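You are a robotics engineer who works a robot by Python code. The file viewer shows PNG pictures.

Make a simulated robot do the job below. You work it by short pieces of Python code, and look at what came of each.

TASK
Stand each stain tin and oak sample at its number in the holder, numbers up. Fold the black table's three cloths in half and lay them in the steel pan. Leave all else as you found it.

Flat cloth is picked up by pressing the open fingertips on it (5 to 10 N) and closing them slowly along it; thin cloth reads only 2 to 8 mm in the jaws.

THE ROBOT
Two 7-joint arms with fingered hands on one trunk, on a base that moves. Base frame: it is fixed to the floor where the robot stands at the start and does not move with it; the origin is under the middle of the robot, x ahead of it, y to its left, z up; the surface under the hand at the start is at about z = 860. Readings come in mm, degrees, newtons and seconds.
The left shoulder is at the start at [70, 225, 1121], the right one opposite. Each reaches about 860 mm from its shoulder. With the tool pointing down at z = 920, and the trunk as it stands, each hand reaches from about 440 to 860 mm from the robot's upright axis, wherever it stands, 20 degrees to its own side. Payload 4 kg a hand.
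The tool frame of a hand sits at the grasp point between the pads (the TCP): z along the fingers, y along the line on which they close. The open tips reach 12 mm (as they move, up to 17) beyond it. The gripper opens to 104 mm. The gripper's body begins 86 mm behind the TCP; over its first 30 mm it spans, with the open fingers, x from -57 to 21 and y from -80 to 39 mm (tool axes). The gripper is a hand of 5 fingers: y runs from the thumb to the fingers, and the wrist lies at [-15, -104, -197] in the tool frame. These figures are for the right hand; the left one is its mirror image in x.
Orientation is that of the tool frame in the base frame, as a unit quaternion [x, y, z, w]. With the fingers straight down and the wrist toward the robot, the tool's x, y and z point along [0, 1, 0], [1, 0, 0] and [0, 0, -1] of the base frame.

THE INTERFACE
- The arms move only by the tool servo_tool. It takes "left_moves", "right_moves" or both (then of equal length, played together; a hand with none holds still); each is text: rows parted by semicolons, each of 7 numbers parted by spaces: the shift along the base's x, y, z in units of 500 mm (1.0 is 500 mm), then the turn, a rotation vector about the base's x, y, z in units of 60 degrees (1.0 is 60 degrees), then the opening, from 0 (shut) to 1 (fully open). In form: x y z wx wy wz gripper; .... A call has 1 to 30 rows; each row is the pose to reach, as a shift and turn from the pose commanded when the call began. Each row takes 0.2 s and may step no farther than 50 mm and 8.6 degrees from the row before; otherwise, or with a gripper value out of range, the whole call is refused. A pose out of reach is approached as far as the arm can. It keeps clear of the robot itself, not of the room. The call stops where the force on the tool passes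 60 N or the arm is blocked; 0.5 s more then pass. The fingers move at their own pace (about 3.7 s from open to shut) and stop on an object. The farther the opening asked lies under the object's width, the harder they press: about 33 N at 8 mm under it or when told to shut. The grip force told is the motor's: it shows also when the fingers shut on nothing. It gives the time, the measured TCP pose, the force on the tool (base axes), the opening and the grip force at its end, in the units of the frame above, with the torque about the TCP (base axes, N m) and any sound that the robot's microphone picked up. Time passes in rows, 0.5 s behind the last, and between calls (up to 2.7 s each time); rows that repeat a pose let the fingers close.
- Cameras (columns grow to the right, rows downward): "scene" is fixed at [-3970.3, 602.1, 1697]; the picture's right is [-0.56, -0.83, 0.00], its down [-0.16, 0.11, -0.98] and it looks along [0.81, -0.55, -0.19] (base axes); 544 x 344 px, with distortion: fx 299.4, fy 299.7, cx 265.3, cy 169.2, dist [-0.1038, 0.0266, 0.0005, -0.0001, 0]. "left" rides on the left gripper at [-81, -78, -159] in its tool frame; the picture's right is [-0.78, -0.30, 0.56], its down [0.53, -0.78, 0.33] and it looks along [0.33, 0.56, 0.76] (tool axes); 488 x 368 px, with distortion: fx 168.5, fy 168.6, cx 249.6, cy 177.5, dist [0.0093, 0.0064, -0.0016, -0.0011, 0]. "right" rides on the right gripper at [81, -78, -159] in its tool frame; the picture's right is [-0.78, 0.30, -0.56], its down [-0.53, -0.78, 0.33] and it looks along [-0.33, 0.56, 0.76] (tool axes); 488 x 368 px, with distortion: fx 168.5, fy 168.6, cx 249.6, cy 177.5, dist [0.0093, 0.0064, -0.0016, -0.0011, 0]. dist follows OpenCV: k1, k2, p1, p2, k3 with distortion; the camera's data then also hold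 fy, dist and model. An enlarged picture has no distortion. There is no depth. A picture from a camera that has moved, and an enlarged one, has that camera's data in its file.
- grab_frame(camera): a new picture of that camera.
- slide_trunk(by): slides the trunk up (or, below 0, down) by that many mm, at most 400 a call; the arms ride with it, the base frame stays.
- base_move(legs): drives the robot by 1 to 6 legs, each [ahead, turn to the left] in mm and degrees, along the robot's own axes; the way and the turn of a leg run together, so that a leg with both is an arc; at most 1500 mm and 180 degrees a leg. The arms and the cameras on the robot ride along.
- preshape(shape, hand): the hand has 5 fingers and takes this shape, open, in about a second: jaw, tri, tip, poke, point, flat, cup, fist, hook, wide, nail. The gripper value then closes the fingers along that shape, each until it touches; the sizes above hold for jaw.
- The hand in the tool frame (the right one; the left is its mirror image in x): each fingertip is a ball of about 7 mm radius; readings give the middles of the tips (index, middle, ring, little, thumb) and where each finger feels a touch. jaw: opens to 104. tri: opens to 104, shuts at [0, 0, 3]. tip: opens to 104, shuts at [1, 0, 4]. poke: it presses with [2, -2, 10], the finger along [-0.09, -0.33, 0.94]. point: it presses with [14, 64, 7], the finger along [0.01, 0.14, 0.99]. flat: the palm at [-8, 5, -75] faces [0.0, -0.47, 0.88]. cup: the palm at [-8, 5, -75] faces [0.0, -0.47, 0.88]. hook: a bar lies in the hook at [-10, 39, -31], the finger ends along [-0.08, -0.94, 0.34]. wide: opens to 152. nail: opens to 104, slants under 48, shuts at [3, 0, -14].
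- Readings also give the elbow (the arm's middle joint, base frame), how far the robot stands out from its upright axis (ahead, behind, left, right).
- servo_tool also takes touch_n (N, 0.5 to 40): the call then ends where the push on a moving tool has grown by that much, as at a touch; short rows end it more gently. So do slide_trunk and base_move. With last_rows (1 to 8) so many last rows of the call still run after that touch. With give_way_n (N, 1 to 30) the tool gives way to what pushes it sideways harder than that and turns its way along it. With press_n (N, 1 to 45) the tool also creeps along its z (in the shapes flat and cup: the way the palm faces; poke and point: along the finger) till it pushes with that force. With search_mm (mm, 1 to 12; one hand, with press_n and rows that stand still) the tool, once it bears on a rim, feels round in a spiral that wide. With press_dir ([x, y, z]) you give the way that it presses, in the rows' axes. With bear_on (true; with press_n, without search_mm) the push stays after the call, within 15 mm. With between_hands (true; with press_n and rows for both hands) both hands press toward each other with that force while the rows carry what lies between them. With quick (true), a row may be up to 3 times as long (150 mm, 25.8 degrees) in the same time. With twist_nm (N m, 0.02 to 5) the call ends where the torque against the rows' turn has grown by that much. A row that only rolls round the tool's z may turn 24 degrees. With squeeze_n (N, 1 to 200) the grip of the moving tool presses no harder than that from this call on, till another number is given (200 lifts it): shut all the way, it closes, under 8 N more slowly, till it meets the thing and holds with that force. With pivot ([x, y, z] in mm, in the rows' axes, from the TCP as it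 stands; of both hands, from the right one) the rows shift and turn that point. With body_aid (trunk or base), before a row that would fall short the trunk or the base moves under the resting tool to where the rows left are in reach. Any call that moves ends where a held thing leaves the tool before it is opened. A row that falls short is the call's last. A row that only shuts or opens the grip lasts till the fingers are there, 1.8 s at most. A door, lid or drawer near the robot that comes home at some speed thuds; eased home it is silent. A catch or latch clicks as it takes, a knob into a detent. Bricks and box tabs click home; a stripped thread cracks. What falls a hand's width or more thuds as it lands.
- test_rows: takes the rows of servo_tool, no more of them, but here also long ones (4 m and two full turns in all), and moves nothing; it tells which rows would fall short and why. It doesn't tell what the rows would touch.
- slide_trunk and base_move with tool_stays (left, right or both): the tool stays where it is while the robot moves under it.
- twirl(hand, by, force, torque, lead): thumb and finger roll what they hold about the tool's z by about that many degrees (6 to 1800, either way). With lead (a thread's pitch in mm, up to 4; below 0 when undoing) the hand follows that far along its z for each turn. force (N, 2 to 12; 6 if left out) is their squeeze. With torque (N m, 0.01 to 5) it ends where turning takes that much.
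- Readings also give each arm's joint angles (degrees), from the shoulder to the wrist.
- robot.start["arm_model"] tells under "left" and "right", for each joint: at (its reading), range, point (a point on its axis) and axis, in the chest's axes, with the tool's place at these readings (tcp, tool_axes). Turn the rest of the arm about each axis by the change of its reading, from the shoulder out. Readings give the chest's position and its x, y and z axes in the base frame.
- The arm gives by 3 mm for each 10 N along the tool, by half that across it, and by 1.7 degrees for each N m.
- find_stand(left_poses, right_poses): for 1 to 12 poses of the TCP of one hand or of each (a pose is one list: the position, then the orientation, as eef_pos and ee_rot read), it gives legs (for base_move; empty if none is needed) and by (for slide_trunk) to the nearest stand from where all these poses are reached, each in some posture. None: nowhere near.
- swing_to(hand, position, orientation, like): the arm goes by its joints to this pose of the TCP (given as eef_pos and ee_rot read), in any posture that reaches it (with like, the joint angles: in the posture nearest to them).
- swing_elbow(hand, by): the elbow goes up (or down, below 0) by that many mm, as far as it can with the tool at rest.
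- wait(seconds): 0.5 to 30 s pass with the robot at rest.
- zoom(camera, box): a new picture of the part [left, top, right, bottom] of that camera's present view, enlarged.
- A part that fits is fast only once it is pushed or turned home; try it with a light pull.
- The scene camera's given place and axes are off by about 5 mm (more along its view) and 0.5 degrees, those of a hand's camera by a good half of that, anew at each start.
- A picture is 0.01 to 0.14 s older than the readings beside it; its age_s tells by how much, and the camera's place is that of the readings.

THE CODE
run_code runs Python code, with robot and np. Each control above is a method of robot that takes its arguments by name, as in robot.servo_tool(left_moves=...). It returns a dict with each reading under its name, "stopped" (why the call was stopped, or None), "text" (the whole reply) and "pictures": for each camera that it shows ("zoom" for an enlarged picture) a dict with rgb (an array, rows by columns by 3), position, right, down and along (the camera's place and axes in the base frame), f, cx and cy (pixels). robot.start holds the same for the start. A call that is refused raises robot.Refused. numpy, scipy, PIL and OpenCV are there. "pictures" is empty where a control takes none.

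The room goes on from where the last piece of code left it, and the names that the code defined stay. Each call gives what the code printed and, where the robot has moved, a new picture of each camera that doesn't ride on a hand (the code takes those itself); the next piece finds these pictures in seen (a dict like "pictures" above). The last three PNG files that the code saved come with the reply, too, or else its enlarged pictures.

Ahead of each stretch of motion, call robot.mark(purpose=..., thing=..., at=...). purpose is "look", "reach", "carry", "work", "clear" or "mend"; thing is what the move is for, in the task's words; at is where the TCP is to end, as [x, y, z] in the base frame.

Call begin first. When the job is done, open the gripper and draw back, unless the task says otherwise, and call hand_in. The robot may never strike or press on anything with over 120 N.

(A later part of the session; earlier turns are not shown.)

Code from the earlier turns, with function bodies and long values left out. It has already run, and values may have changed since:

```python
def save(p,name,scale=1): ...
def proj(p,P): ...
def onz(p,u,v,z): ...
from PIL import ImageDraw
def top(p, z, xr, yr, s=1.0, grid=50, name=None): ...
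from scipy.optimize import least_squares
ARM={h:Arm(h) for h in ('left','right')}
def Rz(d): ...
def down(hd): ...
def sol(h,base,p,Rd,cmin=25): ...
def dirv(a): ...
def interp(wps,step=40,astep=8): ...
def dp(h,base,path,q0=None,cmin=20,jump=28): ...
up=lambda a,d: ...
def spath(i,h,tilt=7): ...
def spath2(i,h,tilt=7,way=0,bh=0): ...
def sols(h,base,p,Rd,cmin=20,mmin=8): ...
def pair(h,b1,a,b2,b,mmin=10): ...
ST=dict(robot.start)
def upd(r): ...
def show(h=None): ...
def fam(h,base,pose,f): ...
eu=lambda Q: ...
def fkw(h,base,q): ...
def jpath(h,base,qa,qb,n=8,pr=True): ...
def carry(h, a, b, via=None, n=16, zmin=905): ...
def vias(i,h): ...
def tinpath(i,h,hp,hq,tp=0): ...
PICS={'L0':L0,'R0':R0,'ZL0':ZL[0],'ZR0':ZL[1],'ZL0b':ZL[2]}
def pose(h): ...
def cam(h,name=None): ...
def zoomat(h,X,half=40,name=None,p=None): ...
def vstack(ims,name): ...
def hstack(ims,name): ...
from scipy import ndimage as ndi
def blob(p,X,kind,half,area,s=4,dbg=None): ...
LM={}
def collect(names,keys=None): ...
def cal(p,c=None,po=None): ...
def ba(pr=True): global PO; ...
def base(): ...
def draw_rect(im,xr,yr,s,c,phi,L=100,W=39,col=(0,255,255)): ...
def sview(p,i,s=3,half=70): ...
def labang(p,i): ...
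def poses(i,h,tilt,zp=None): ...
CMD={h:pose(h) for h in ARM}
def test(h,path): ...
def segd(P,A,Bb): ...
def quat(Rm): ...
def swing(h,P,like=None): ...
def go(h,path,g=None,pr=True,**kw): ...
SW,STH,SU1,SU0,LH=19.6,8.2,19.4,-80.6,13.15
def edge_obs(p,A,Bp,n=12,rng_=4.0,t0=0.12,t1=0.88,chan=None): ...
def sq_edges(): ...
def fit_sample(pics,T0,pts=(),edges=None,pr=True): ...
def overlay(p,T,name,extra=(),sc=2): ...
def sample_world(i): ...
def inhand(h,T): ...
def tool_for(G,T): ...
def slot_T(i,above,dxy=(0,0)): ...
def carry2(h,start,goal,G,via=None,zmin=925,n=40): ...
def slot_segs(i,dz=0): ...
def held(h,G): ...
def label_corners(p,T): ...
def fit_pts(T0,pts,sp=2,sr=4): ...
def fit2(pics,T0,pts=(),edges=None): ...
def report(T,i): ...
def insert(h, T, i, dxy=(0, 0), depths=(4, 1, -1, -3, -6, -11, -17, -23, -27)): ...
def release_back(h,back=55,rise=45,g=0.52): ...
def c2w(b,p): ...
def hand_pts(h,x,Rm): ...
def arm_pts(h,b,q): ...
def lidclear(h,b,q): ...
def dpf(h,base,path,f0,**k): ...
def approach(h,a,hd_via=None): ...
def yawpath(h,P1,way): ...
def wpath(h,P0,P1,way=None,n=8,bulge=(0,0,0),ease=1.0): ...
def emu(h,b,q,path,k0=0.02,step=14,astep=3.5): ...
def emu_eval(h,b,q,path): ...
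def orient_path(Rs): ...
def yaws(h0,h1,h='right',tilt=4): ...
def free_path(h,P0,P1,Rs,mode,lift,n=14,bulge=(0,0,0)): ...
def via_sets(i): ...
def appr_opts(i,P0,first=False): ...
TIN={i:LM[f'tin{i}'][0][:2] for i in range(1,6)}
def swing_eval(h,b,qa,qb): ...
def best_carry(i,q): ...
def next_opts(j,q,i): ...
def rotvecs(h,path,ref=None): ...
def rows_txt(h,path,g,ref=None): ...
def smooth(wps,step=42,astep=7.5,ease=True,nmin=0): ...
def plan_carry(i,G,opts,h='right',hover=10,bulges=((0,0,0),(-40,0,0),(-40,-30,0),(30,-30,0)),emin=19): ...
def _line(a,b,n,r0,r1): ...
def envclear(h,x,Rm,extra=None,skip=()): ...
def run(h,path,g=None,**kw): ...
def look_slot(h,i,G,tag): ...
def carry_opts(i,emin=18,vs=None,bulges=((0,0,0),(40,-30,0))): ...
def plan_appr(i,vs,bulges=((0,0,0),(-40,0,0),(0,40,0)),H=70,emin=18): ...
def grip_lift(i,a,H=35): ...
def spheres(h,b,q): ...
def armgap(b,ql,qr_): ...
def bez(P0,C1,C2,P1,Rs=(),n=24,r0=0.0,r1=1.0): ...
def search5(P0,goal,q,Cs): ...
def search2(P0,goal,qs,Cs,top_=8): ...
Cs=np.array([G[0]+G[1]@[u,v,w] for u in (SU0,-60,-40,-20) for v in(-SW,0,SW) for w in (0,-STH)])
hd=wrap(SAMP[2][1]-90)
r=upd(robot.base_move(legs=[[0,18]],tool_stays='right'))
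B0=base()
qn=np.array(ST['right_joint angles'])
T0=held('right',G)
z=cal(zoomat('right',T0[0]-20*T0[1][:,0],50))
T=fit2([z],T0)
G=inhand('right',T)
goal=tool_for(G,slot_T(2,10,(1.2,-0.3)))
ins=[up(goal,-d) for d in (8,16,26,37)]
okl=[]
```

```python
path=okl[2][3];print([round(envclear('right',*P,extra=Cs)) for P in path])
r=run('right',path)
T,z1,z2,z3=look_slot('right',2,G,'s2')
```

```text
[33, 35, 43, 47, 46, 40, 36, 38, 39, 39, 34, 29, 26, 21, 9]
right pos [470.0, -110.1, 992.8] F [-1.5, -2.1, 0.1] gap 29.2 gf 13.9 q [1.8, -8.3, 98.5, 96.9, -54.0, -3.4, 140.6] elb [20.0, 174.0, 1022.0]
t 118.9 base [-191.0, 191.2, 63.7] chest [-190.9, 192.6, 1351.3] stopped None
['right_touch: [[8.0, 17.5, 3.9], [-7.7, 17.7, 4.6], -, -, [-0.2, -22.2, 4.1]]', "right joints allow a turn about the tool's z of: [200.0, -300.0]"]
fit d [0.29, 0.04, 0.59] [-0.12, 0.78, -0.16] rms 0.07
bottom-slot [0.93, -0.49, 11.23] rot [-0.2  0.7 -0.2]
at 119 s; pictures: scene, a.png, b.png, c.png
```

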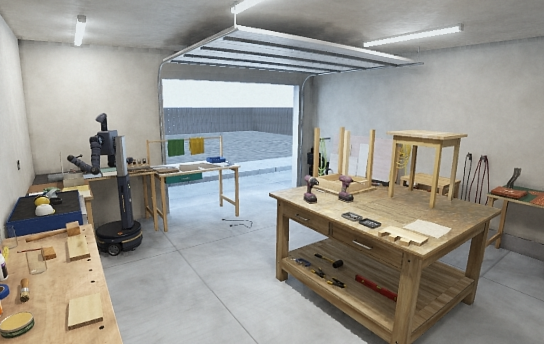

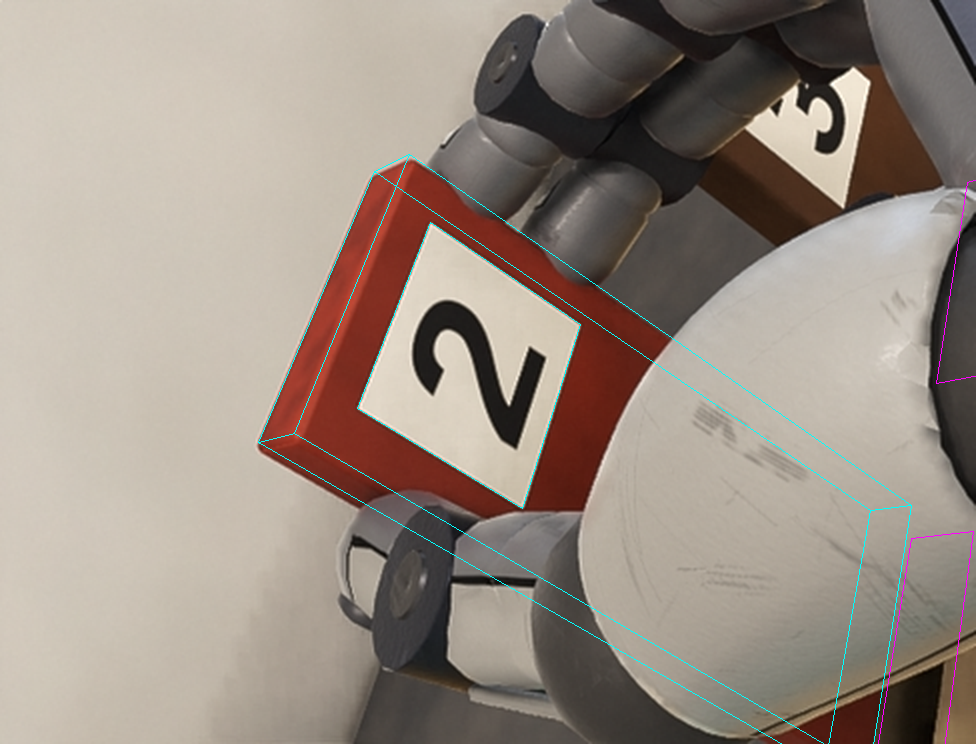

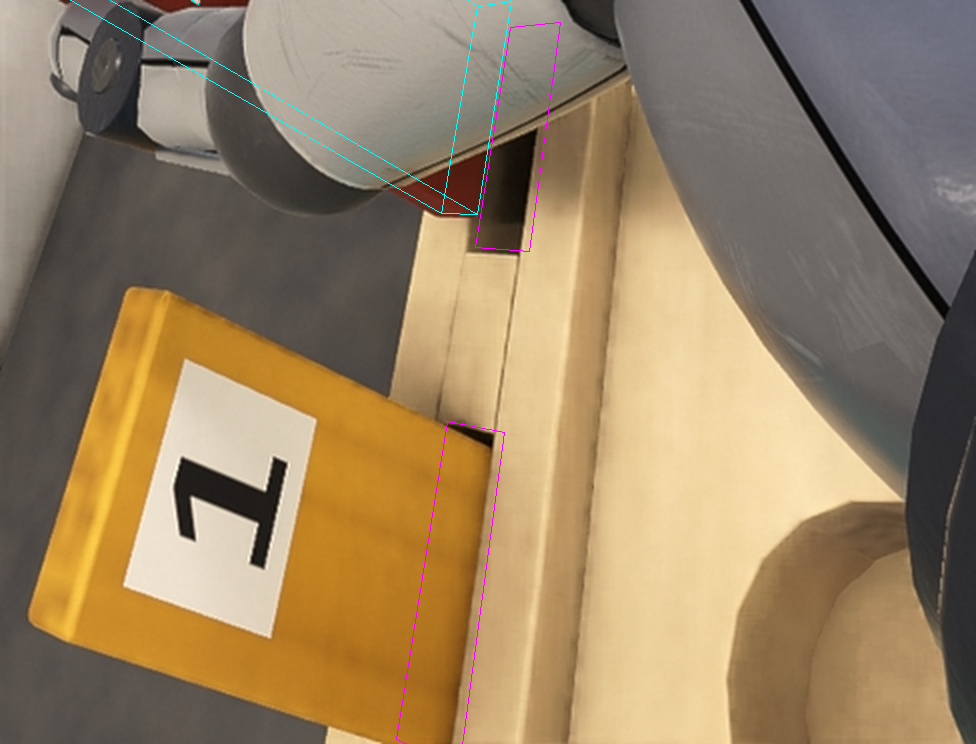

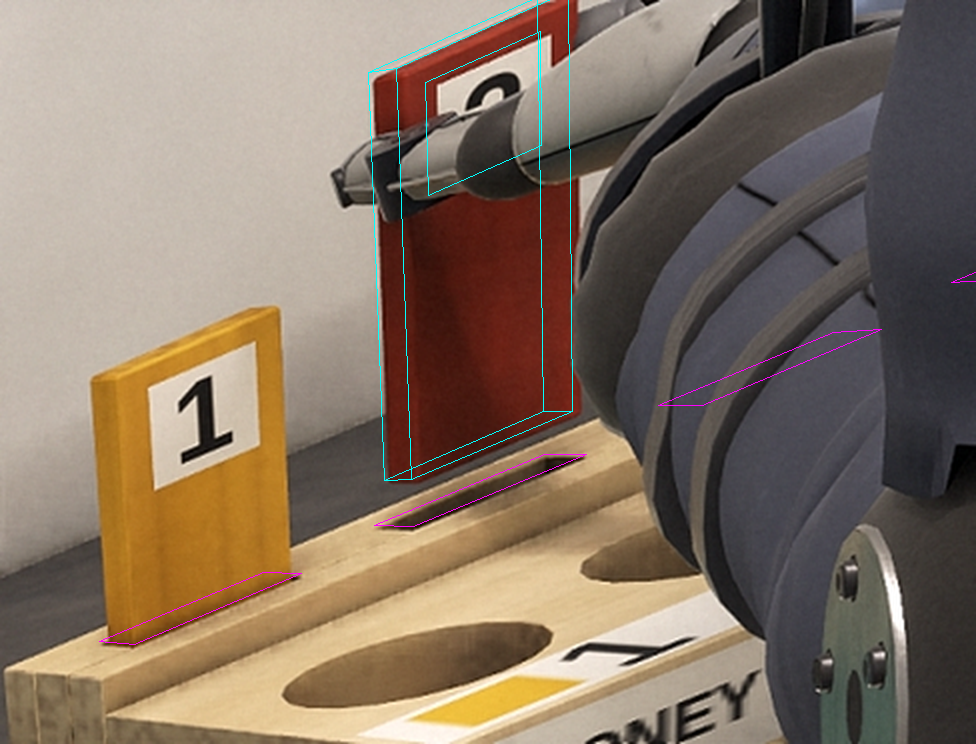

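```python
G=inhand('right',T)
t=test('right',[up(CMD['right'],-d) for d in (6,10,14,20,28,37)]);print(t)
if t.startswith('every'):
    r=insert('right',T,2,(1.2,0.4),depths=(5,2,0,-2,-5,-10,-16,-22,-26))
    T=held('right',G);z1=zoomat('right',T[0],40);T=fit2([cal(z1)],T);report(T,2)
    dep=(T[0]+T[1]@[SU0,0,0])[2]-LM['slot2'][0][2]
    if dep<-22 and not r['stopped']:
        robot.mark(purpose='clear',thing='oak sample 2',at=[435,-110,1000])
        P0=CMD['right'];pb=[(P0[0]+np.array([-35*f,0,45*f**1.5]),P0[1]) for f in (0.15,0.5,0.85,1)];print(test('right',pb))
        r=release_back('right',back=35,rise=45,g=0.5);STAND={1,2,3,4,5}
save(cam('left'),'l.png',2);save(cam('right'),'r.png',2)
```

```text
every row is in reach
right pos [469.8, -109.1, 955.0] F [-1.4, -1.6, -0.1] gap 29.2 gf 13.9 q [12.2, -4.6, 111.4, 88.8, -63.0, 11.0, 139.7] elb [63.0, 214.0, 1026.0]
t 121.3 base [-191.0, 191.2, 63.7] chest [-190.7, 192.7, 1350.4] stopped None
['right_touch: [[8.3, 17.8, 4.2], [-8.2, 18.5, 4.9], -, -, [0.4, -22.0, 3.9]]', "right joints allow a turn about the tool's z of: [210.0, -300.0]"]
fit d [0.05, -0.04, 0.01] [0.1, 0.12, -0.03] rms 0.06
bottom-slot [1.75, 0.72, -26.45] rot [-0.   0.  -0.1]
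every row is in reach
right pos [434.0, -109.4, 1000.5] F [0.1, -0.4, 0.5] gap 52.1 gf 0.1 q [38.0, 9.7, 142.1, 102.6, -111.0, 44.9, 162.3] elb [186.0, 291.0, 1086.0]
t 125.1 base [-191.0, 191.2, 63.7] chest [-190.9, 192.6, 1350.4] stopped None
["right joints allow a turn about the tool's z of: [10.0, -340.0]"]
at 125 s; pictures: scene, l.png, r.png
```

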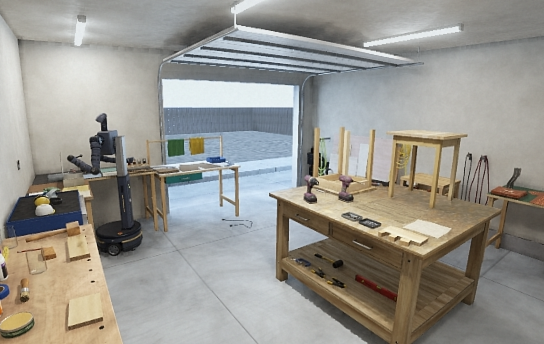

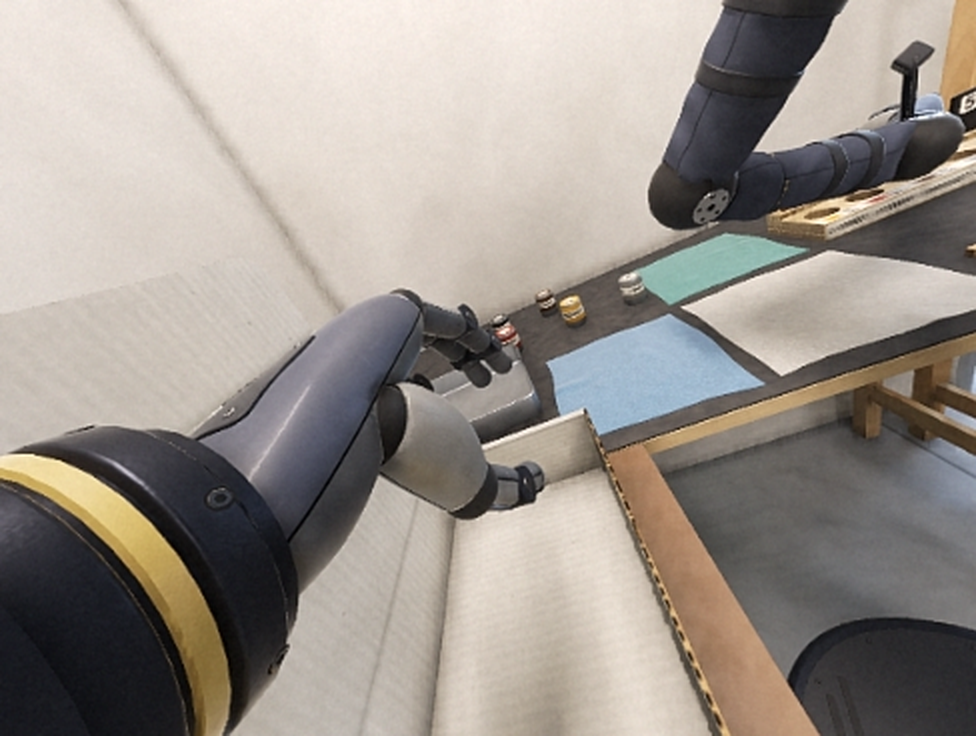

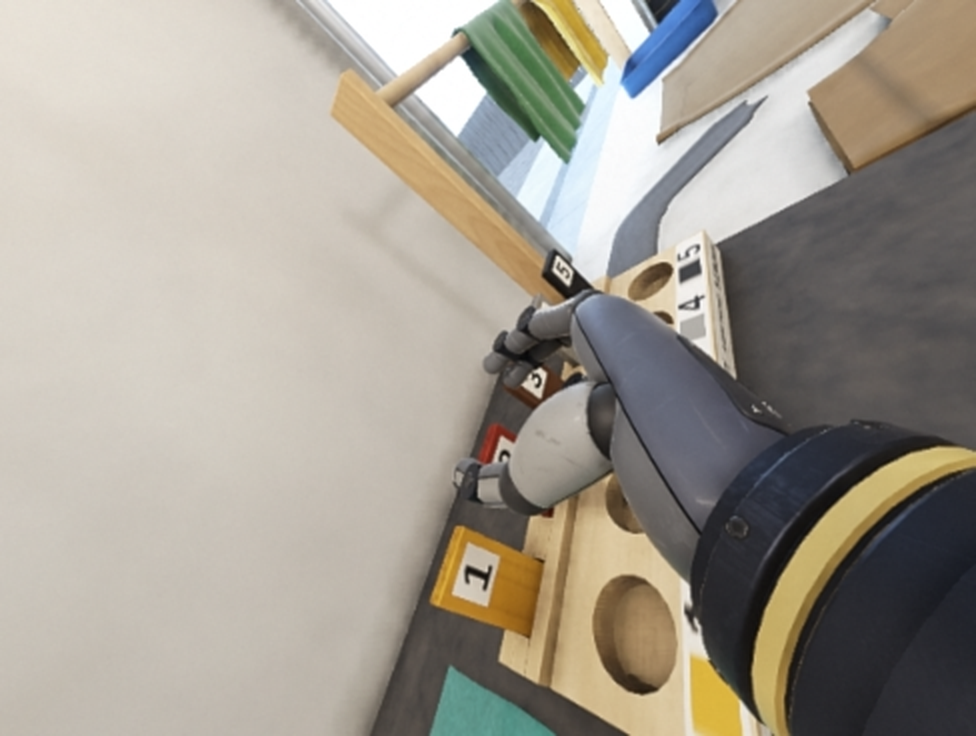

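```python
B0=base();qr=np.array(ST['right_joint angles']);ql=np.array(ST['left_joint angles'])
print(LM['tin2'][0]);LM['tin2'][3]=np.pi*13**2
collect(['ZR7','R6','R5'],['tin2'])
for n in ('ZR7','R5','R6'):
    for d in ((0,0),): pass
zc=cal(PICS['ZR7']);top(zc,916.7,(380,620),(280,680),3,grid=20,name='a.png')
POC={i:np.array([411.1,LM[f'slot{i}'][0][1]]) for i in range(1,6)}
SH=np.array([B0[0],B0[1]])+Rz(B0[2])[:2,:2]@[70,-225]
def radial(X): return np.degrees(np.arctan2(X[1]-SH[1],X[0]-SH[0]))
def tin_poses(i,hq=-60): return (np.r_[TIN[i],904],down(radial(TIN[i]))),(np.r_[POC[i],913.5],down(hq))
a,b=tin_poses(5)
for nm,v in [('d',[])]:
  for mode in (0,0.5,1):
    for bl in [(0,0,0),(0,0,60),(60,0,60),(-40,0,30)]:
        pth=free_path('right',CMD['right'],up(a,70),v,mode,0,bulge=bl,n=20);e=emu_eval('right',B0,qr,pth+[a])
        print(mode,bl,e['ok'],round(e['mg']),round(e['cl']),round(min(envclear('right',*P) for P in pth)),e['q'].round(),test('right',pth+[a])[:110])
Q,E,m=sols('right',B0,*up(a,90),mmin=10)
for q in Q[::4]: print(q.round(),np.round(swing_eval('right',B0,qr,q)))
```

```text
[420.5 594.6 916.2]
ZR7
R6
R5
0 (0, 0, 0) False 0 27 17 [  63.  -19.  107.  106. -164.   56.  109.] right hand would fall short: row 14, 15, 16, 17, 18, 19, 20, 21 (row 14: joint 5 at its end (1 is at the shoul
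0 (0, 0, 60) False 0 43 33 [  67.  -19.  108.  116. -164.   62.  113.] right hand would fall short: row 13, 14, 15, 16, 17, 18, 19, 20, 21 (row 13: the arm would meet the robot's bo
0 (60, 0, 60) False 0 58 27 [  59.  -13.   99.  108. -164.   59.  124.] right hand would fall short: row 13, 14, 15, 16, 17, 18, 19, 20, 21 (row 13: joint 5 at its end (1 is at the s
0 (-40, 0, 30) False 0 26 34 [  71.  -23.  115.  116. -164.   60.  103.] right hand would fall short: row 14, 15, 16, 17, 18, 19, 20, 21 (row 14: joint 5 at its end (1 is at the shoul
0.5 (0, 0, 0) False 0 42 23 [  68.  -17.  110.  101. -164.   51.  107.] right hand would fall short: row 14, 15, 16, 17, 18, 19, 20, 21 (row 14: joint 5 at its end (1 is at the shoul
0.5 (0, 0, 60) False 0 58 33 [  73.  -17.  111.  112. -164.   56.  110.] right hand would fall short: row 13, 14, 15, 16, 17, 18, 19, 20, 21 (row 13: joint 5 at its end (1 is at the s
0.5 (60, 0, 60) False 0 71 29 [  65.  -10.  103.  104. -164.   53.  121.] right hand would fall short: row 12, 13, 14, 15, 16, 17, 18, 19, 20, 21 (row 12: joint 5 at its end (1 is at t
0.5 (-40, 0, 30) False 0 41 33 [  75.  -21.  116.  111. -164.   54.  101.] right hand would fall short: row 14, 15, 16, 17, 18, 19, 20, 21 (row 14: joint 5 at its end (1 is at the shoul
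1 (0, 0, 0) False 0 56 25 [  73.  -14.  113.   95. -164.   44.  102.] right hand would fall short: row 14, 15, 16, 17, 18, 19, 20, 21 (row 14: joint 5 at its end (1 is at the shoul
1 (0, 0, 60) False 0 70 36 [  80.  -15.  114.  105. -164.   49.  105.] right hand would fall short: row 12, 13, 14, 15, 16, 17, 18, 19, 20, 21 (row 12: joint 5 at its end (1 is at t
1 (60, 0, 60) False 0 80 32 [  73.   -7.  106.   96. -164.   46.  115.] right hand would fall short: row 11, 12, 13, 14, 15, 16, 17, 18, 19, 20, 21 (row 11: joint 5 at its end (1 is 
1 (-40, 0, 30) False 0 56 33 [  81.  -18.  119.  105. -164.   48.   97.] right hand would fall short: row 14, 15, 16, 17, 18, 19, 20, 21 (row 14: joint 5 at its end (1 is at the shoul
[ 45.  22.   1.  54.  11. -65.   6.] [ 344. -101.   84.]
[ 46.  15.  15.  54.   0. -65.  -2.] [296. -88.  84.]
[ 49.   8.  29.  54. -10. -65. -11.] [254. -67.  84.]
[ 53.   3.  43.  54. -21. -63. -19.] [219. -43.  84.]
[ 59.  -2.  58.  54. -31. -59. -26.] [193. -17.  83.]
[ 65.  -5.  72.  54. -42. -55. -33.] [177. -12.  76.]
[ 72.  -6.  87.  54. -52. -49. -40.] [171. -12.  67.]
[ 79.  -5. 102.  54. -62. -43. -46.] [172. -20.  57.]
[ 86.  -3. 117.  54. -73. -36. -50.] [178. -41.  49.]
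[ 92.   1. 132.  54. -84. -29. -53.] [188. -59.  40.]
[  89.   43. -125.   54.   82.  -30.   48.] [682.  18.  84.]
[  80.   46. -105.   54.   70.  -38.   45.] [643.   3.  84.]
[ 70.  46. -83.  54.  60. -45.  40.] [596. -15.  84.]
[ 60.  44. -62.  54.  50. -51.  34.] [545. -45.  84.]
[ 53.  40. -42.  54.  39. -56.  27.] [491. -77.  84.]
[ 48.  34. -25.  54.  29. -60.  20.] [437. -97.  84.]
[ 45.  27.  -9.  54.  19. -63.  12.] [ 383. -104.   84.]
[ 57.  -1.  54.  54. 151.  60. 156.] [173.  32.  84.]
[ 63.  -4.  69.  54. 141.  56. 148.] [140.  17.  78.]
[ 70.  -6.  84.  54. 131.  51. 142.] [111.   7.  70.]
[ 77.  -6.  99.  54. 121.  45. 136.] [98.  1. 59.]
[ 84.  -4. 114.  54. 110.  38. 131.] [115. -15.  51.]
[ 90.  -0. 128.  54.  99.  31. 127.] [133. -38.  43.]
[  91.   42. -130.   54.  -95.   29. -132.] [616. -21.  84.]
[  83.   45. -110.   54. -107.   36. -134.] [578. -30.  84.]
[  72.   47.  -88.   54. -118.   43. -139.] [533. -40.  84.]
[  63.   45.  -67.   54. -128.   49. -145.] [484. -48.  84.]
[  54.   41.  -47.   54. -138.   55. -151.] [434. -57.  84.]
[  49.   36.  -29.   54. -148.   59. -158.] [386. -61.  84.]
at 125 s; pictures: scene, a.png
```

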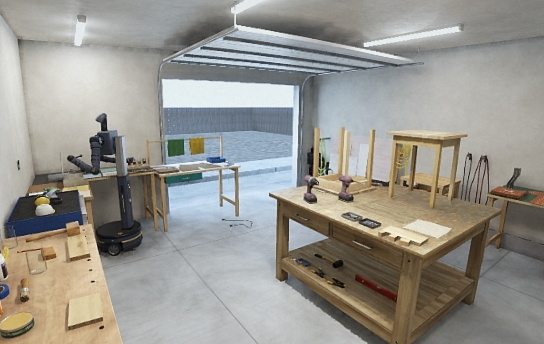

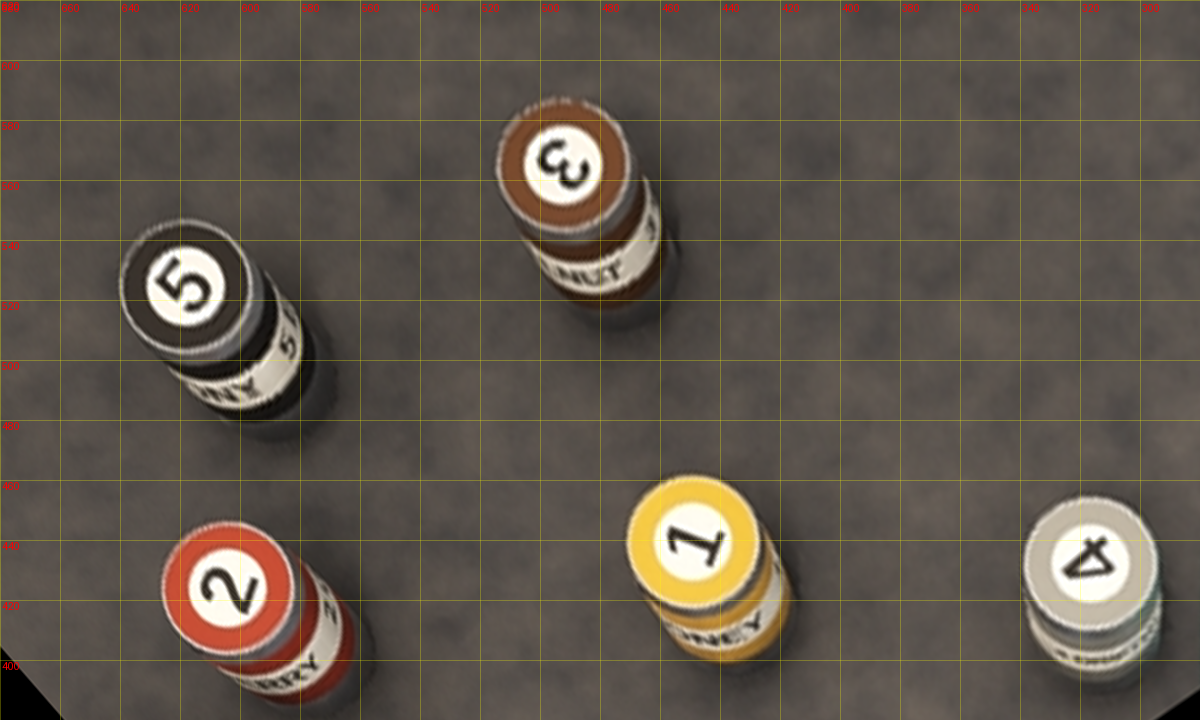

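```python
LM['tin2'][0]=np.array([424,604,916.7]);collect(['ZR7','R5','ZL2','L2'],['tin2']);ba(False)
TIN={i:LM[f'tin{i}'][0][:2].copy() for i in range(1,6)};print(TIN)
a,b=tin_poses(5);out=[]
for d in [(0,0,80),(0,60,110),(0,150,140),(-20,250,150),(20,120,180)]:
    P1=(CMD['right'][0]+d,CMD['right'][1]);e=emu_eval('right',B0,qr,[P1]);t=test('right',[P1])
    print(d,e['ok'],e['q'].round(),t[:90])
    if not t.startswith('every'): continue
    for H in (110,160):
        Q,E,m=sols('right',B0,*up(a,H),mmin=12)
        for q in Q[Q[:,5]<0][::2]:
            s=swing_eval('right',B0,e['q'],q)
            if s[0]<195 and s[1]>40: out.append((s[0],d,H,q.round(),np.round(s)))
for o in sorted(out,key=lambda o:o[0])[:12]: print(o[1:])
```

```text
ZR7 tin2[0.1 0.3]528
R5 tin2[-0.2  2. ]431
ZL2
L2 tin2[0.  0.5]530
{1: array([439.1, 449.6]), 2: array([423.8, 604.8]), 3: array([564.6, 492.6]), 4: array([431.8, 317.1]), 5: array([524.3, 618.7])}
(0, 0, 80) True [  47.   16.  140.  117. -128.   53.  172.] every row is in reach
(0, 60, 110) True [  59.   10.  137.  126. -128.   53.  169.] every row is in reach
(0, 150, 140) True [  73.   -3.  134.  134. -122.   45.  157.] every row is in reach
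(-20, 250, 150) True [ 84. -22. 136. 135. -97.  34. 130.] every row is in reach
(20, 120, 180) True [  83.   10.  130.  136. -135.   56.  155.] every row is in reach
((-20, 250, 150), 110, array([ 81.,  -6., 102.,  57., -63., -45., -46.]), array([120.,  61.,  71.]))
((-20, 250, 150), 110, array([ 85.,  -5., 110.,  57., -68., -41., -48.]), array([121.,  53.,  71.]))
((-20, 250, 150), 110, array([ 77.,  -7.,  95.,  57., -58., -48., -43.]), array([122.,  56.,  71.]))
((-20, 250, 150), 160, array([ 86.,  -8., 101.,  61., -67., -49., -46.]), array([123.,  70.,  71.]))
((-20, 250, 150), 110, array([ 88.,  -4., 117.,  57., -74., -38., -50.]), array([123.,  42.,  71.]))
((-20, 250, 150), 160, array([ 82.,  -9.,  94.,  61., -61., -53., -43.]), array([124.,  60.,  71.]))
((-20, 250, 150), 160, array([ 90.,  -7., 109.,  61., -72., -45., -48.]), array([125.,  78.,  71.]))
((-20, 250, 150), 110, array([ 74.,  -7.,  87.,  57., -53., -51., -40.]), array([126.,  46.,  71.]))
((-20, 250, 150), 160, array([ 78.,  -9.,  86.,  61., -56., -56., -41.]), array([127.,  50.,  71.]))
((-20, 250, 150), 160, array([ 94.,  -5., 116.,  61., -78., -41., -49.]), array([128.,  72.,  71.]))
((-20, 250, 150), 160, array([ 74.,  -8.,  79.,  61., -51., -59., -38.]), array([132.,  40.,  71.]))
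((-20, 250, 150), 160, array([ 97.,  -4., 123.,  61., -84., -37., -50.]), array([133.,  61.,  71.]))
at 125 s; pictures: scene
```

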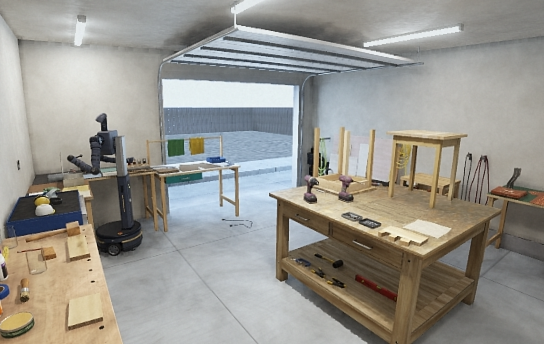

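```python
CT=np.array([[22*np.cos(t),22*np.sin(t),z] for t in np.radians(np.arange(0,360,45)) for z in (43,10)])
def tin_carry(i,P0,goal):
    # P0: lifted pose; goal: hover pose above the pocket
    y=goal[0][1];ytop=max(y+30,10)
    return bez(P0,(P0[0][0]*.5+200,P0[0][1]*.55,1000),(385,ytop+20,985),up(goal,10),n=20)+[goal]
def tin_return(P0,A):
    y=P0[0][1]
    return bez(P0,(390,max(y+80,20),1005),(A[0][0]*.5+200,A[0][1]*.6,1020),A,n=20)
TIN0={i:v.copy() for i,v in TIN.items()}
for qs,H in [([81,-6,102,57,-63,-45,-46],110),([59,-2,58,54,-31,-59,-26],90)]:
    q=np.array(qs,float);TIN={i:v.copy() for i,v in TIN0.items()};TINZ={}
    for i in (5,4,3,2,1):
        a,b=tin_poses(i)
        if i!=5:
            pth=[Pb]+tin_return(Pb,up(a,45));e=emu_eval('right',B0,q,pth);q=e['q'];print('  ret',e['ok'],round(e['mg']),round(e['cl']),round(min(envclear('right',*P) for P in pth[1:])))
        pth=tin_carry(i,up(a,68),up(b,28));e=emu_eval('right',B0,q,[a,up(a,68)]+pth+[b]);q=e['q']
        print(i,e['ok'],round(e['mg']),round(e['cl']),round(min(envclear('right',*P,extra=CT,skip=(i,)) for P in pth[:-1])),q.round(),e['o'][-1,8:].round())
        TIN[i]=POC[i].copy();TINZ[i]=927;Pb=up(b,40)
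TIN={i:v.copy() for i,v in TIN0.items()};TINZ={}
```

```text
5 True 1 85 16 [  9.  44. 144.  70. -28. -55. -21.] [ 268.   66. 1126.]
  ret True 9 19 21
4 True 13 17 18 [ -8.  19. 110.  84.  -8. -69.  15.] [ 131.   52. 1049.]
  ret True 19 54 17
3 True 20 50 16 [ -2.  13. 104.  95. -14. -73.  19.] [ 117.  101. 1033.]
  ret True 13 31 21
2 True 14 42 18 [ -6.   6.  90. 104. -14. -79.  34.] [  73.   99. 1026.]
  ret True 14 51 21
1 True 15 45 18 [  1.   1.  84. 110. -23. -81.  37.] [  66.  148. 1021.]
5 True 11 32 16 [-17.  26. 116.  70.  -3. -64.  12.] [ 146.    1. 1077.]
  ret True 14 43 21
4 True 15 45 18 [-13.  18. 106.  84.  -4. -70.  21.] [ 113.   33. 1051.]
  ret True 19 62 17
3 True 20 55 16 [ -7.  12. 100.  95. -11. -74.  24.] [ 101.   80. 1034.]
  ret True 13 40 21
2 True 14 42 18 [ -6.   6.  90. 104. -14. -79.  35.] [  73.   98. 1026.]
  ret True 14 51 21
1 True 15 45 18 [  0.   1.  83. 110. -23. -81.  37.] [  66.  147. 1021.]
at 125 s; pictures: none, as the robot has not moved
```

```python
a,b=tin_poses(5)
robot.mark(purpose='reach',thing='stain tin 5',at=[float(x) for x in a[0]])
P1=(CMD['right'][0]+[0,270,150],Rz(15)@CMD['right'][1])
path=smooth([CMD['right'],(CMD['right'][0]+[-5,60,70],Rz(3)@CMD['right'][1]),P1],step=45);t=test('right',path);print(len(path),t,min(envclear('right',*P) for P in path))
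if t.startswith('every'):
    r=run('right',path,0.63)
    qr=np.array(ST['right_joint angles']);out=[]
    for H in (90,120,150):
        Q,E,m=sols('right',B0,*up(a,H),mmin=12)
        for q in Q[Q[:,5]<0]:
            s=swing_eval('right',B0,qr,q)
            if s[0]<190 and s[1]>35: out.append((q[2],H,q.round(),np.round(s)))
    for o in sorted(out,key=lambda o:o[0])[:14]: print(o[1:])
```

```text
9 every row is in reach 42.14971710715259
right pos [433.8, 160.6, 1149.6] F [-0.4, -0.7, 0.9] gap 64.3 gf 0.0 q [92.0, -2.3, 146.7, 137.0, -119.7, 67.3, 139.0] elb [187.0, 451.0, 1345.0]
t 127.9 base [-191.0, 191.2, 63.7] chest [-190.8, 192.7, 1349.8] stopped None
["right joints allow a turn about the tool's z of: [30.0, -250.0]"]
(150, array([ 87.,  -7., 105.,  60., -68., -46., -47.]), array([149.,  36., 100.]))
(150, array([ 89.,  -7., 109.,  60., -71., -44., -48.]), array([147.,  42., 101.]))
(120, array([ 86.,  -6., 109.,  58., -69., -42., -48.]), array([148.,  39., 102.]))
(90, array([ 82.,  -4., 110.,  54., -67., -40., -48.]), array([151.,  36., 104.]))
(150, array([ 91.,  -6., 113.,  60., -74., -42., -49.]), array([145.,  47., 102.]))
(120, array([ 88.,  -5., 113.,  58., -72., -40., -49.]), array([146.,  44., 104.]))
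(90, array([ 84.,  -4., 114.,  54., -70., -38., -49.]), array([148.,  41., 105.]))
(150, array([ 93.,  -5., 116.,  60., -77., -40., -50.]), array([143.,  52., 104.]))
(120, array([ 89.,  -4., 117.,  58., -74., -38., -50.]), array([144.,  50., 105.]))
(90, array([ 86.,  -3., 117.,  54., -73., -36., -50.]), array([146.,  45., 107.]))
(150, array([ 94.,  -4., 120.,  60., -80., -38., -50.]), array([142.,  56., 105.]))
(120, array([ 91.,  -3., 120.,  58., -77., -36., -51.]), array([143.,  55., 107.]))
(90, array([ 87.,  -2., 121.,  54., -75., -34., -51.]), array([144.,  40., 107.]))
(150, array([ 96.,  -3., 124.,  60., -83., -36., -51.]), array([142.,  61., 106.]))
at 128 s; pictures: scene
```

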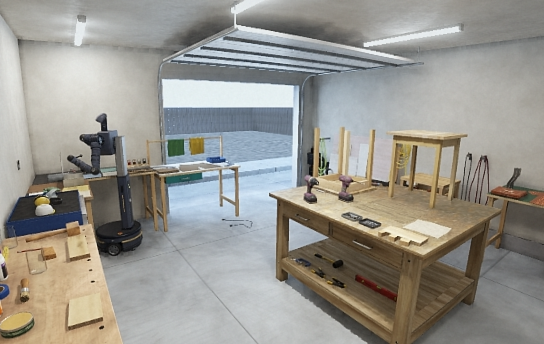

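```python
out=[]
for pos in [(440,520,1030),(400,520,1040),(420,560,1060),(380,480,1030),(350,480,1020),(450,580,1060)]:
  for hd in (42,60):
    P=(np.array(pos,float),down(hd));Q,E,m=sols('right',B0,*P,mmin=6);Q=Q[(Q[:,5]<0)&(Q[:,2]>30)];Q=Q[np.argsort(Q[:,2])]
    print(pos,hd,[(int(q[2]),*map(int,swing_eval('right',B0,qr,q)[:2])) for q in Q[::4]])
```

```text
(440, 520, 1030) 42 [(31, 221, 22), (42, 178, 45), (125, 117, 56), (138, 126, 46)]
(440, 520, 1030) 60 [(30, 244, 5), (41, 198, 26), (53, 161, 49), (67, 137, 77), (122, 135, 44), (135, 142, 31)]
(400, 520, 1040) 42 [(32, 189, 58), (139, 121, 55)]
(400, 520, 1040) 60 [(31, 210, 39), (43, 164, 63), (132, 135, 43)]
(420, 560, 1060) 42 [(31, 217, 34), (43, 174, 56)]
(420, 560, 1060) 60 [(32, 226, 19), (44, 181, 44), (124, 127, 60), (138, 134, 50)]
(380, 480, 1030) 42 [(31, 208, 77), (139, 133, 48)]
(380, 480, 1030) 60 [(31, 223, 57), (41, 182, 83), (129, 142, 39)]
(350, 480, 1020) 42 []
(350, 480, 1020) 60 [(32, 210, 82)]
(450, 580, 1060) 42 [(31, 244, 5), (43, 199, 26), (125, 117, 78), (139, 121, 63)]
(450, 580, 1060) 60 [(32, 254, -9), (44, 208, 13), (58, 171, 38), (111, 131, 74), (126, 134, 56), (139, 140, 44)]
at 128 s; pictures: none, as the robot has not moved
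```

```python
P=(np.array([405,520,1035.]),down(57));Q,E,m=sols('right',B0,*P,mmin=4);Q=Q[(Q[:,5]<0)];qt=Q[np.abs(Q[:,2]-46).argmin()];print(qt.round(),swing_eval('right',B0,qr,qt))
r=swing('right',P,qt)
cam('right','R9');zoomat('right',[480,600,916],50,'ZR9');collect(['ZR9'],['tin']);ba(False)
TIN={i:LM[f'tin{i}'][0][:2].copy() for i in range(1,6)};print(TIN)
a,b=tin_poses(5)
ap=smooth([CMD['right'],up(a,70),up(a,20)],step=35)+[up(a,8),a]
print(test('right',ap+[up(a,68)]+tin_carry(5,up(a,68),up(b,28))[1::2]+[b]),min(envclear('right',*P,skip=(5,)) for P in ap))
save(PICS['R9'],'r.png',2)
```

```text
[ 39. -13.  46. 102. -13. -91. -42.] (np.float64(156.49692694012612), np.float64(67.88688214978083), np.float64(42.55332448127959))
right pos [405.1, 519.8, 1034.7] F [0.3, -0.9, -2.2] gap 64.5 gf 0.0 q [27.7, 0.5, 29.6, 101.9, 1.2, -92.4, -24.0] elb [128.0, 300.0, 1067.0]
t 133.1 base [-191.0, 191.2, 63.7] chest [-190.9, 192.8, 1351.4] stopped None
ZR9 tin2[-0.6 -0.1]518
{1: array([439.1, 449.6]), 2: array([423.6, 604.8]), 3: array([564.6, 492.7]), 4: array([431.7, 317. ]), 5: array([524.2, 618.7])}
every row is in reach 30.627249976752807
at 133 s; pictures: scene, r.png
```

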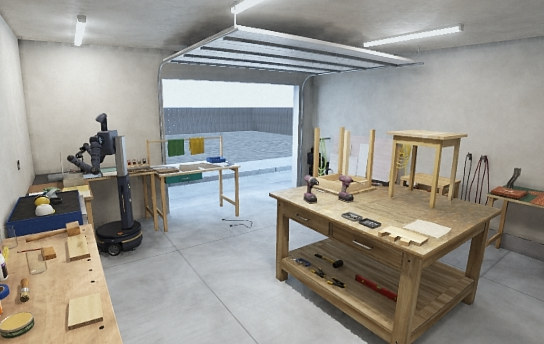

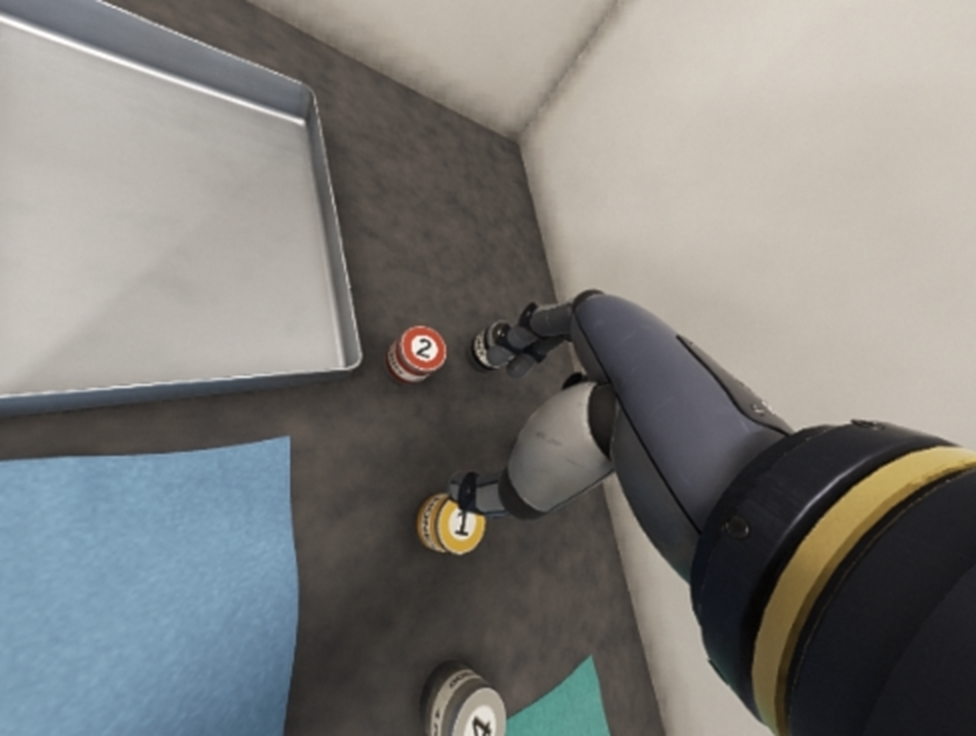

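```python
zoomat('right',[280,740,880],110,'ZPAN')
def circle_fit(p,X,rad,rng_=6,n=48,mask=None):
    """centre (x,y) of a level circle of known radius at height X[2]; returns centre, inlier share"""
    X=np.array(X,float);th=np.linspace(0,2*np.pi,n,endpoint=False)
    for rg in (rng_,rng_*.6,3):
        P=[]
        for t in th:
            A=X+rad*np.array([np.cos(t-.05),np.sin(t-.05),0]);Bp=X+rad*np.array([np.cos(t+.05),np.sin(t+.05),0])
            if not np.isfinite(proj(p,A)).all(): continue
            o=edge_obs_f(p,A,Bp,rg)
            if o is not None: P.append(onz(p,*o,X[2])[:2])
        P=np.array(P)
        if len(P)<8: return X,0
        f=lambda c:np.linalg.norm(P-c,axis=1)-rad
        res=least_squares(f,X[:2],loss='cauchy',f_scale=0.25);X[:2]=res.x
    return X,(np.abs(res.fun)<0.5).sum()/n
_EC={}
def edge_obs_f(p,A,Bp,rg):
    k=id(p['rgb'])
    if k not in _EC: _EC.clear();_EC[k]=(p['rgb'],ndi.gaussian_filter(p['rgb'].astype(float),(0.7,0.7,0)))
    im=_EC[k][1];ua,ub=proj(p,A),proj(p,Bp);d=(ub-ua)/np.linalg.norm(ub-ua);nr=np.array([-d[1],d[0]]);c=(ua+ub)/2
    s=np.arange(-rg,rg+.01,0.25);P=c+s[:,None]*nr
    if P.min()<0 or P[:,0].max()>im.shape[1]-1 or P[:,1].max()>im.shape[0]-1: return None
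    pr=np.stack([ndi.map_coordinates(im[...,k],[P[:,1],P[:,0]],order=1) for k in range(3)],1)
    g=ndi.gaussian_filter1d(np.linalg.norm(np.gradient(pr,axis=0),axis=1),2);k=g.argmax()
    return c+s[k]*nr if 1<k<len(s)-2 and g[k]>1.0 else None
def circ(X,rad,n=36): 
    P=[np.array(X)+rad*np.array([np.cos(t),np.sin(t),0]) for t in np.linspace(0,2*np.pi,n+1)];return list(zip(P[:-1],P[1:]))
def draw(p,name,cy=(),mg=(),sc=2):
    im=overlay(p,None,None,mg,sc);d=ImageDraw.Draw(im)
    for A,Bp in cy:
        uv=(proj(p,np.array([A,Bp]))+.5)*sc-.5
        if np.isfinite(uv).all(): d.line([tuple(uv[0]),tuple(uv[1])],fill=(0,255,255))
    im.save(name)
def tin_segs(X): return circ(X,13)+circ(X,22)+circ(X-[0,0,56],22)
r=run('right',ap,0.63)
r=go('right',[a,a],0.25,squeeze_n=14);print(ST['right_fingertips'])
z=cal(zoomat('right',np.r_[TIN[5],900],50));X,sh=circle_fit(z,np.r_[TIN[5],916.7],13,rng_=9);print(X,sh,pose('right')[1].T@(X-pose('right')[0]))
draw(z,'a.png',tin_segs(X))
```

```text
right pos [524.0, 618.6, 903.8] F [0.4, -1.2, -1.4] gap 64.5 gf 0.0 q [45.7, 15.1, 15.3, 38.2, 0.6, -48.9, -2.6] elb [231.0, 329.0, 1144.0]
t 136.1 base [-191.0, 191.2, 63.7] chest [-190.8, 192.7, 1351.2] stopped None
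["right joints allow a turn about the tool's z of: [40.0, -30.0]"]
right pos [524.0, 618.8, 903.7] F [-0.3, -0.8, -0.3] gap 38.6 gf 14.2 q [45.8, 15.1, 15.3, 38.1, 0.6, -48.8, -2.6] elb [231.0, 329.0, 1144.0]
t 137.6 base [-191.0, 191.2, 63.7] chest [-190.7, 192.8, 1351.2] stopped None
['right_touch: [[8.2, 22.0, 4.1], [-6.5, 22.1, 2.8], -, -, [0.1, -22.3, 3.5]]', "right joints allow a turn about the tool's z of: [40.0, -30.0]"]
[[9.8, 26.3, 3.8], [-9.3, 26.1, 2.9], [-24.6, -6.8, -61.8], [-35.4, -8.6, -68.0], [-0.4, -26.9, 3.0]]
[523.8 619.3 916.7] 0.9791666666666666 [  0.5   0.2 -13. ]
at 138 s; pictures: scene, a.png
```

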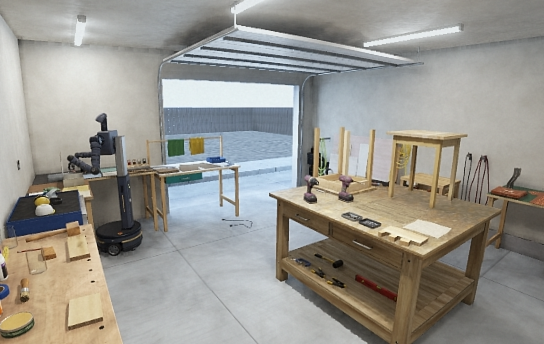

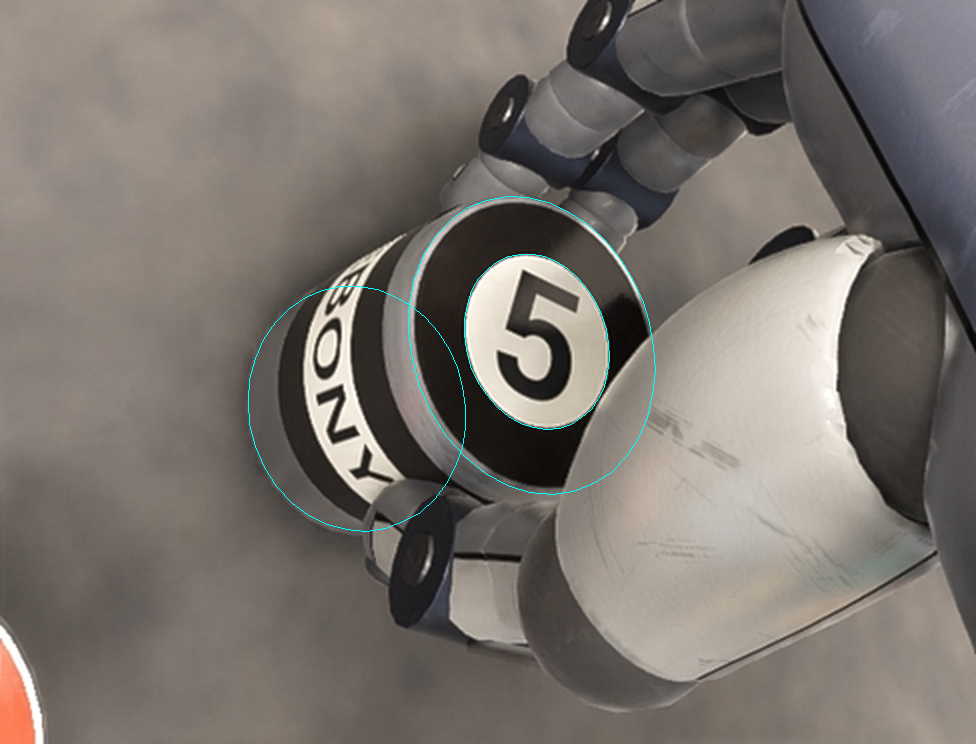

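```python
def tin_go(i,a,b,Gt):
    goal=(b[0]-np.r_[(b[1]@Gt)[:2],0]+[0,0,28],b[1])
    path=smooth([CMD['right'],up(a,25),up(a,68)]+tin_carry(i,up(a,68),goal),step=45,astep=7)
    t=test('right',path[:29]+[up(goal,-28)]);cl=[round(envclear('right',*P,extra=CT,skip=(i,))) for P in path];print(len(path),t,cl)
    if not t.startswith('every') or min(cl[2:-2])<10: return None
    robot.mark(purpose='carry',thing=f'stain tin {i}',at=[float(x) for x in b[0]])
    run('right',path)
    p,Rm=pose('right');z=cal(zoomat('right',p+[0,0,-25],55));X,sh=circle_fit(z,p+Rm@Gt,13,rng_=7)
    Xp,sp=circle_fit(z,np.r_[POC[i],890.5],24,rng_=8,n=72)
    print('tin',X,round(sh,2),'pocket',Xp,round(sp,2),'diff',(X-Xp)[:2].round(2).tolist())
    draw(z,'a.png',tin_segs(X),circ(Xp,24))
    return X,Xp
Gt=pose('right')[1].T@(X-pose('right')[0])
o=tin_go(5,a,b,Gt)
save(zoomat('left',np.r_[POC[5],910],22),'l.png',2)
```

```text
24 every row is in reach [28, 56, 50, 33, 30, 24, 34, 27, 27, 29, 58, 82, 80, 77, 41, 18, 17, 19, 21, 20, 20, 21, 18, 8]
right pos [409.9, -317.7, 942.1] F [1.3, -1.7, -1.3] gap 38.6 gf 14.0 q [-41.0, 20.7, 93.9, 73.7, 18.2, -65.1, 37.2] elb [73.0, -84.0, 1124.0]
t 142.9 base [-191.0, 191.2, 63.7] chest [-190.8, 192.7, 1350.6] stopped None
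['right_touch: [[7.2, 21.8, 3.8], [-6.8, 21.7, 4.5], -, -, [-0.1, -22.0, 3.5]]', "right joints allow a turn about the tool's z of: [80.0, -80.0]"]
tin [ 409.2 -318.   955.1] 1.0 pocket [ 410.  -318.4  890.5] 0.51 diff [-0.86, 0.36]
at 143 s; pictures: scene, a.png, l.png
```

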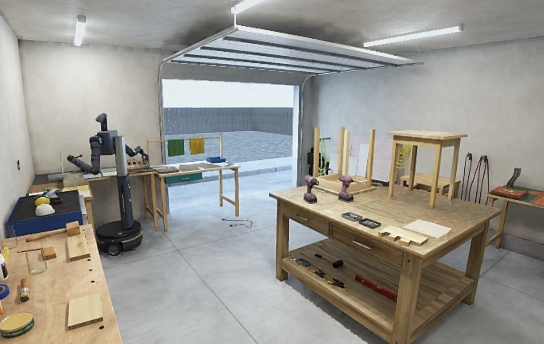

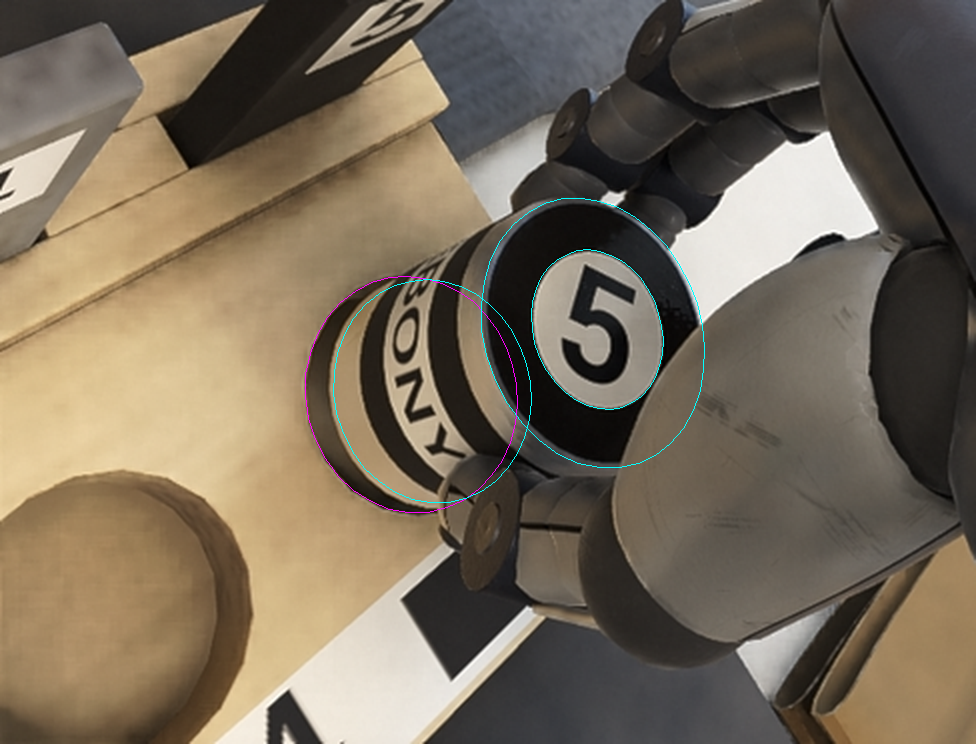

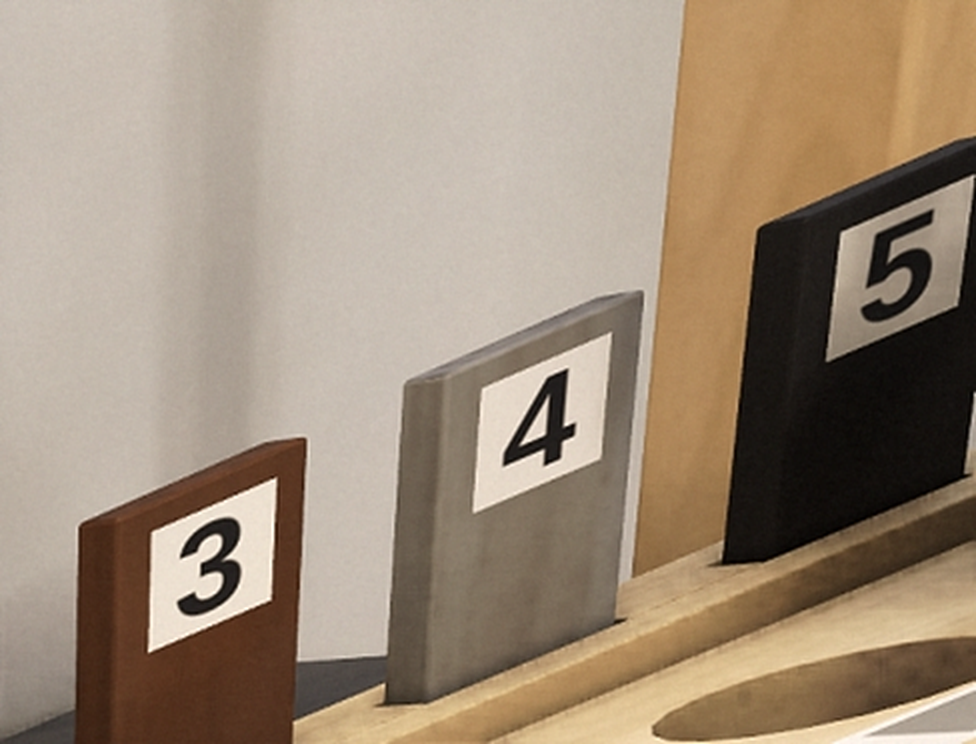

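```python
def tin_set(i,o,k=0.5):
    d=np.r_[(o[1]-o[0])[:2]*k,0];P0=CMD['right']
    path=[(P0[0]+d-[0,0,z],P0[1]) for z in (4,7,10,14,19,24,27,28.5)]
    r=go('right',path,touch_n=6);return r
r=tin_set(5,o)
p,Rm=pose('right');z=cal(zoomat('right',p+[0,0,-15],55));X,sh=circle_fit(z,p+Rm@Gt,13,rng_=7);print(X,sh)
draw(z,'a.png',tin_segs(X),circ(o[1],24))
```

```text
right pos [410.6, -317.2, 915.8] F [0.6, -0.5, 0.8] gap 38.6 gf 13.7 q [-39.2, 20.7, 92.3, 70.0, 16.6, -60.8, 37.4] elb [77.0, -77.0, 1118.0]
t 144.8 base [-191.0, 191.2, 63.7] chest [-191.5, 193.1, 1350.7] stopped None
['right_touch: [[7.2, 21.9, 4.7], [-6.2, 22.1, 4.0], -, -, [-0.1, -22.1, 3.9]]', "right joints allow a turn about the tool's z of: [80.0, -80.0]"]
[ 409.8 -317.5  928.8] 1.0
at 145 s; pictures: scene, a.png
```

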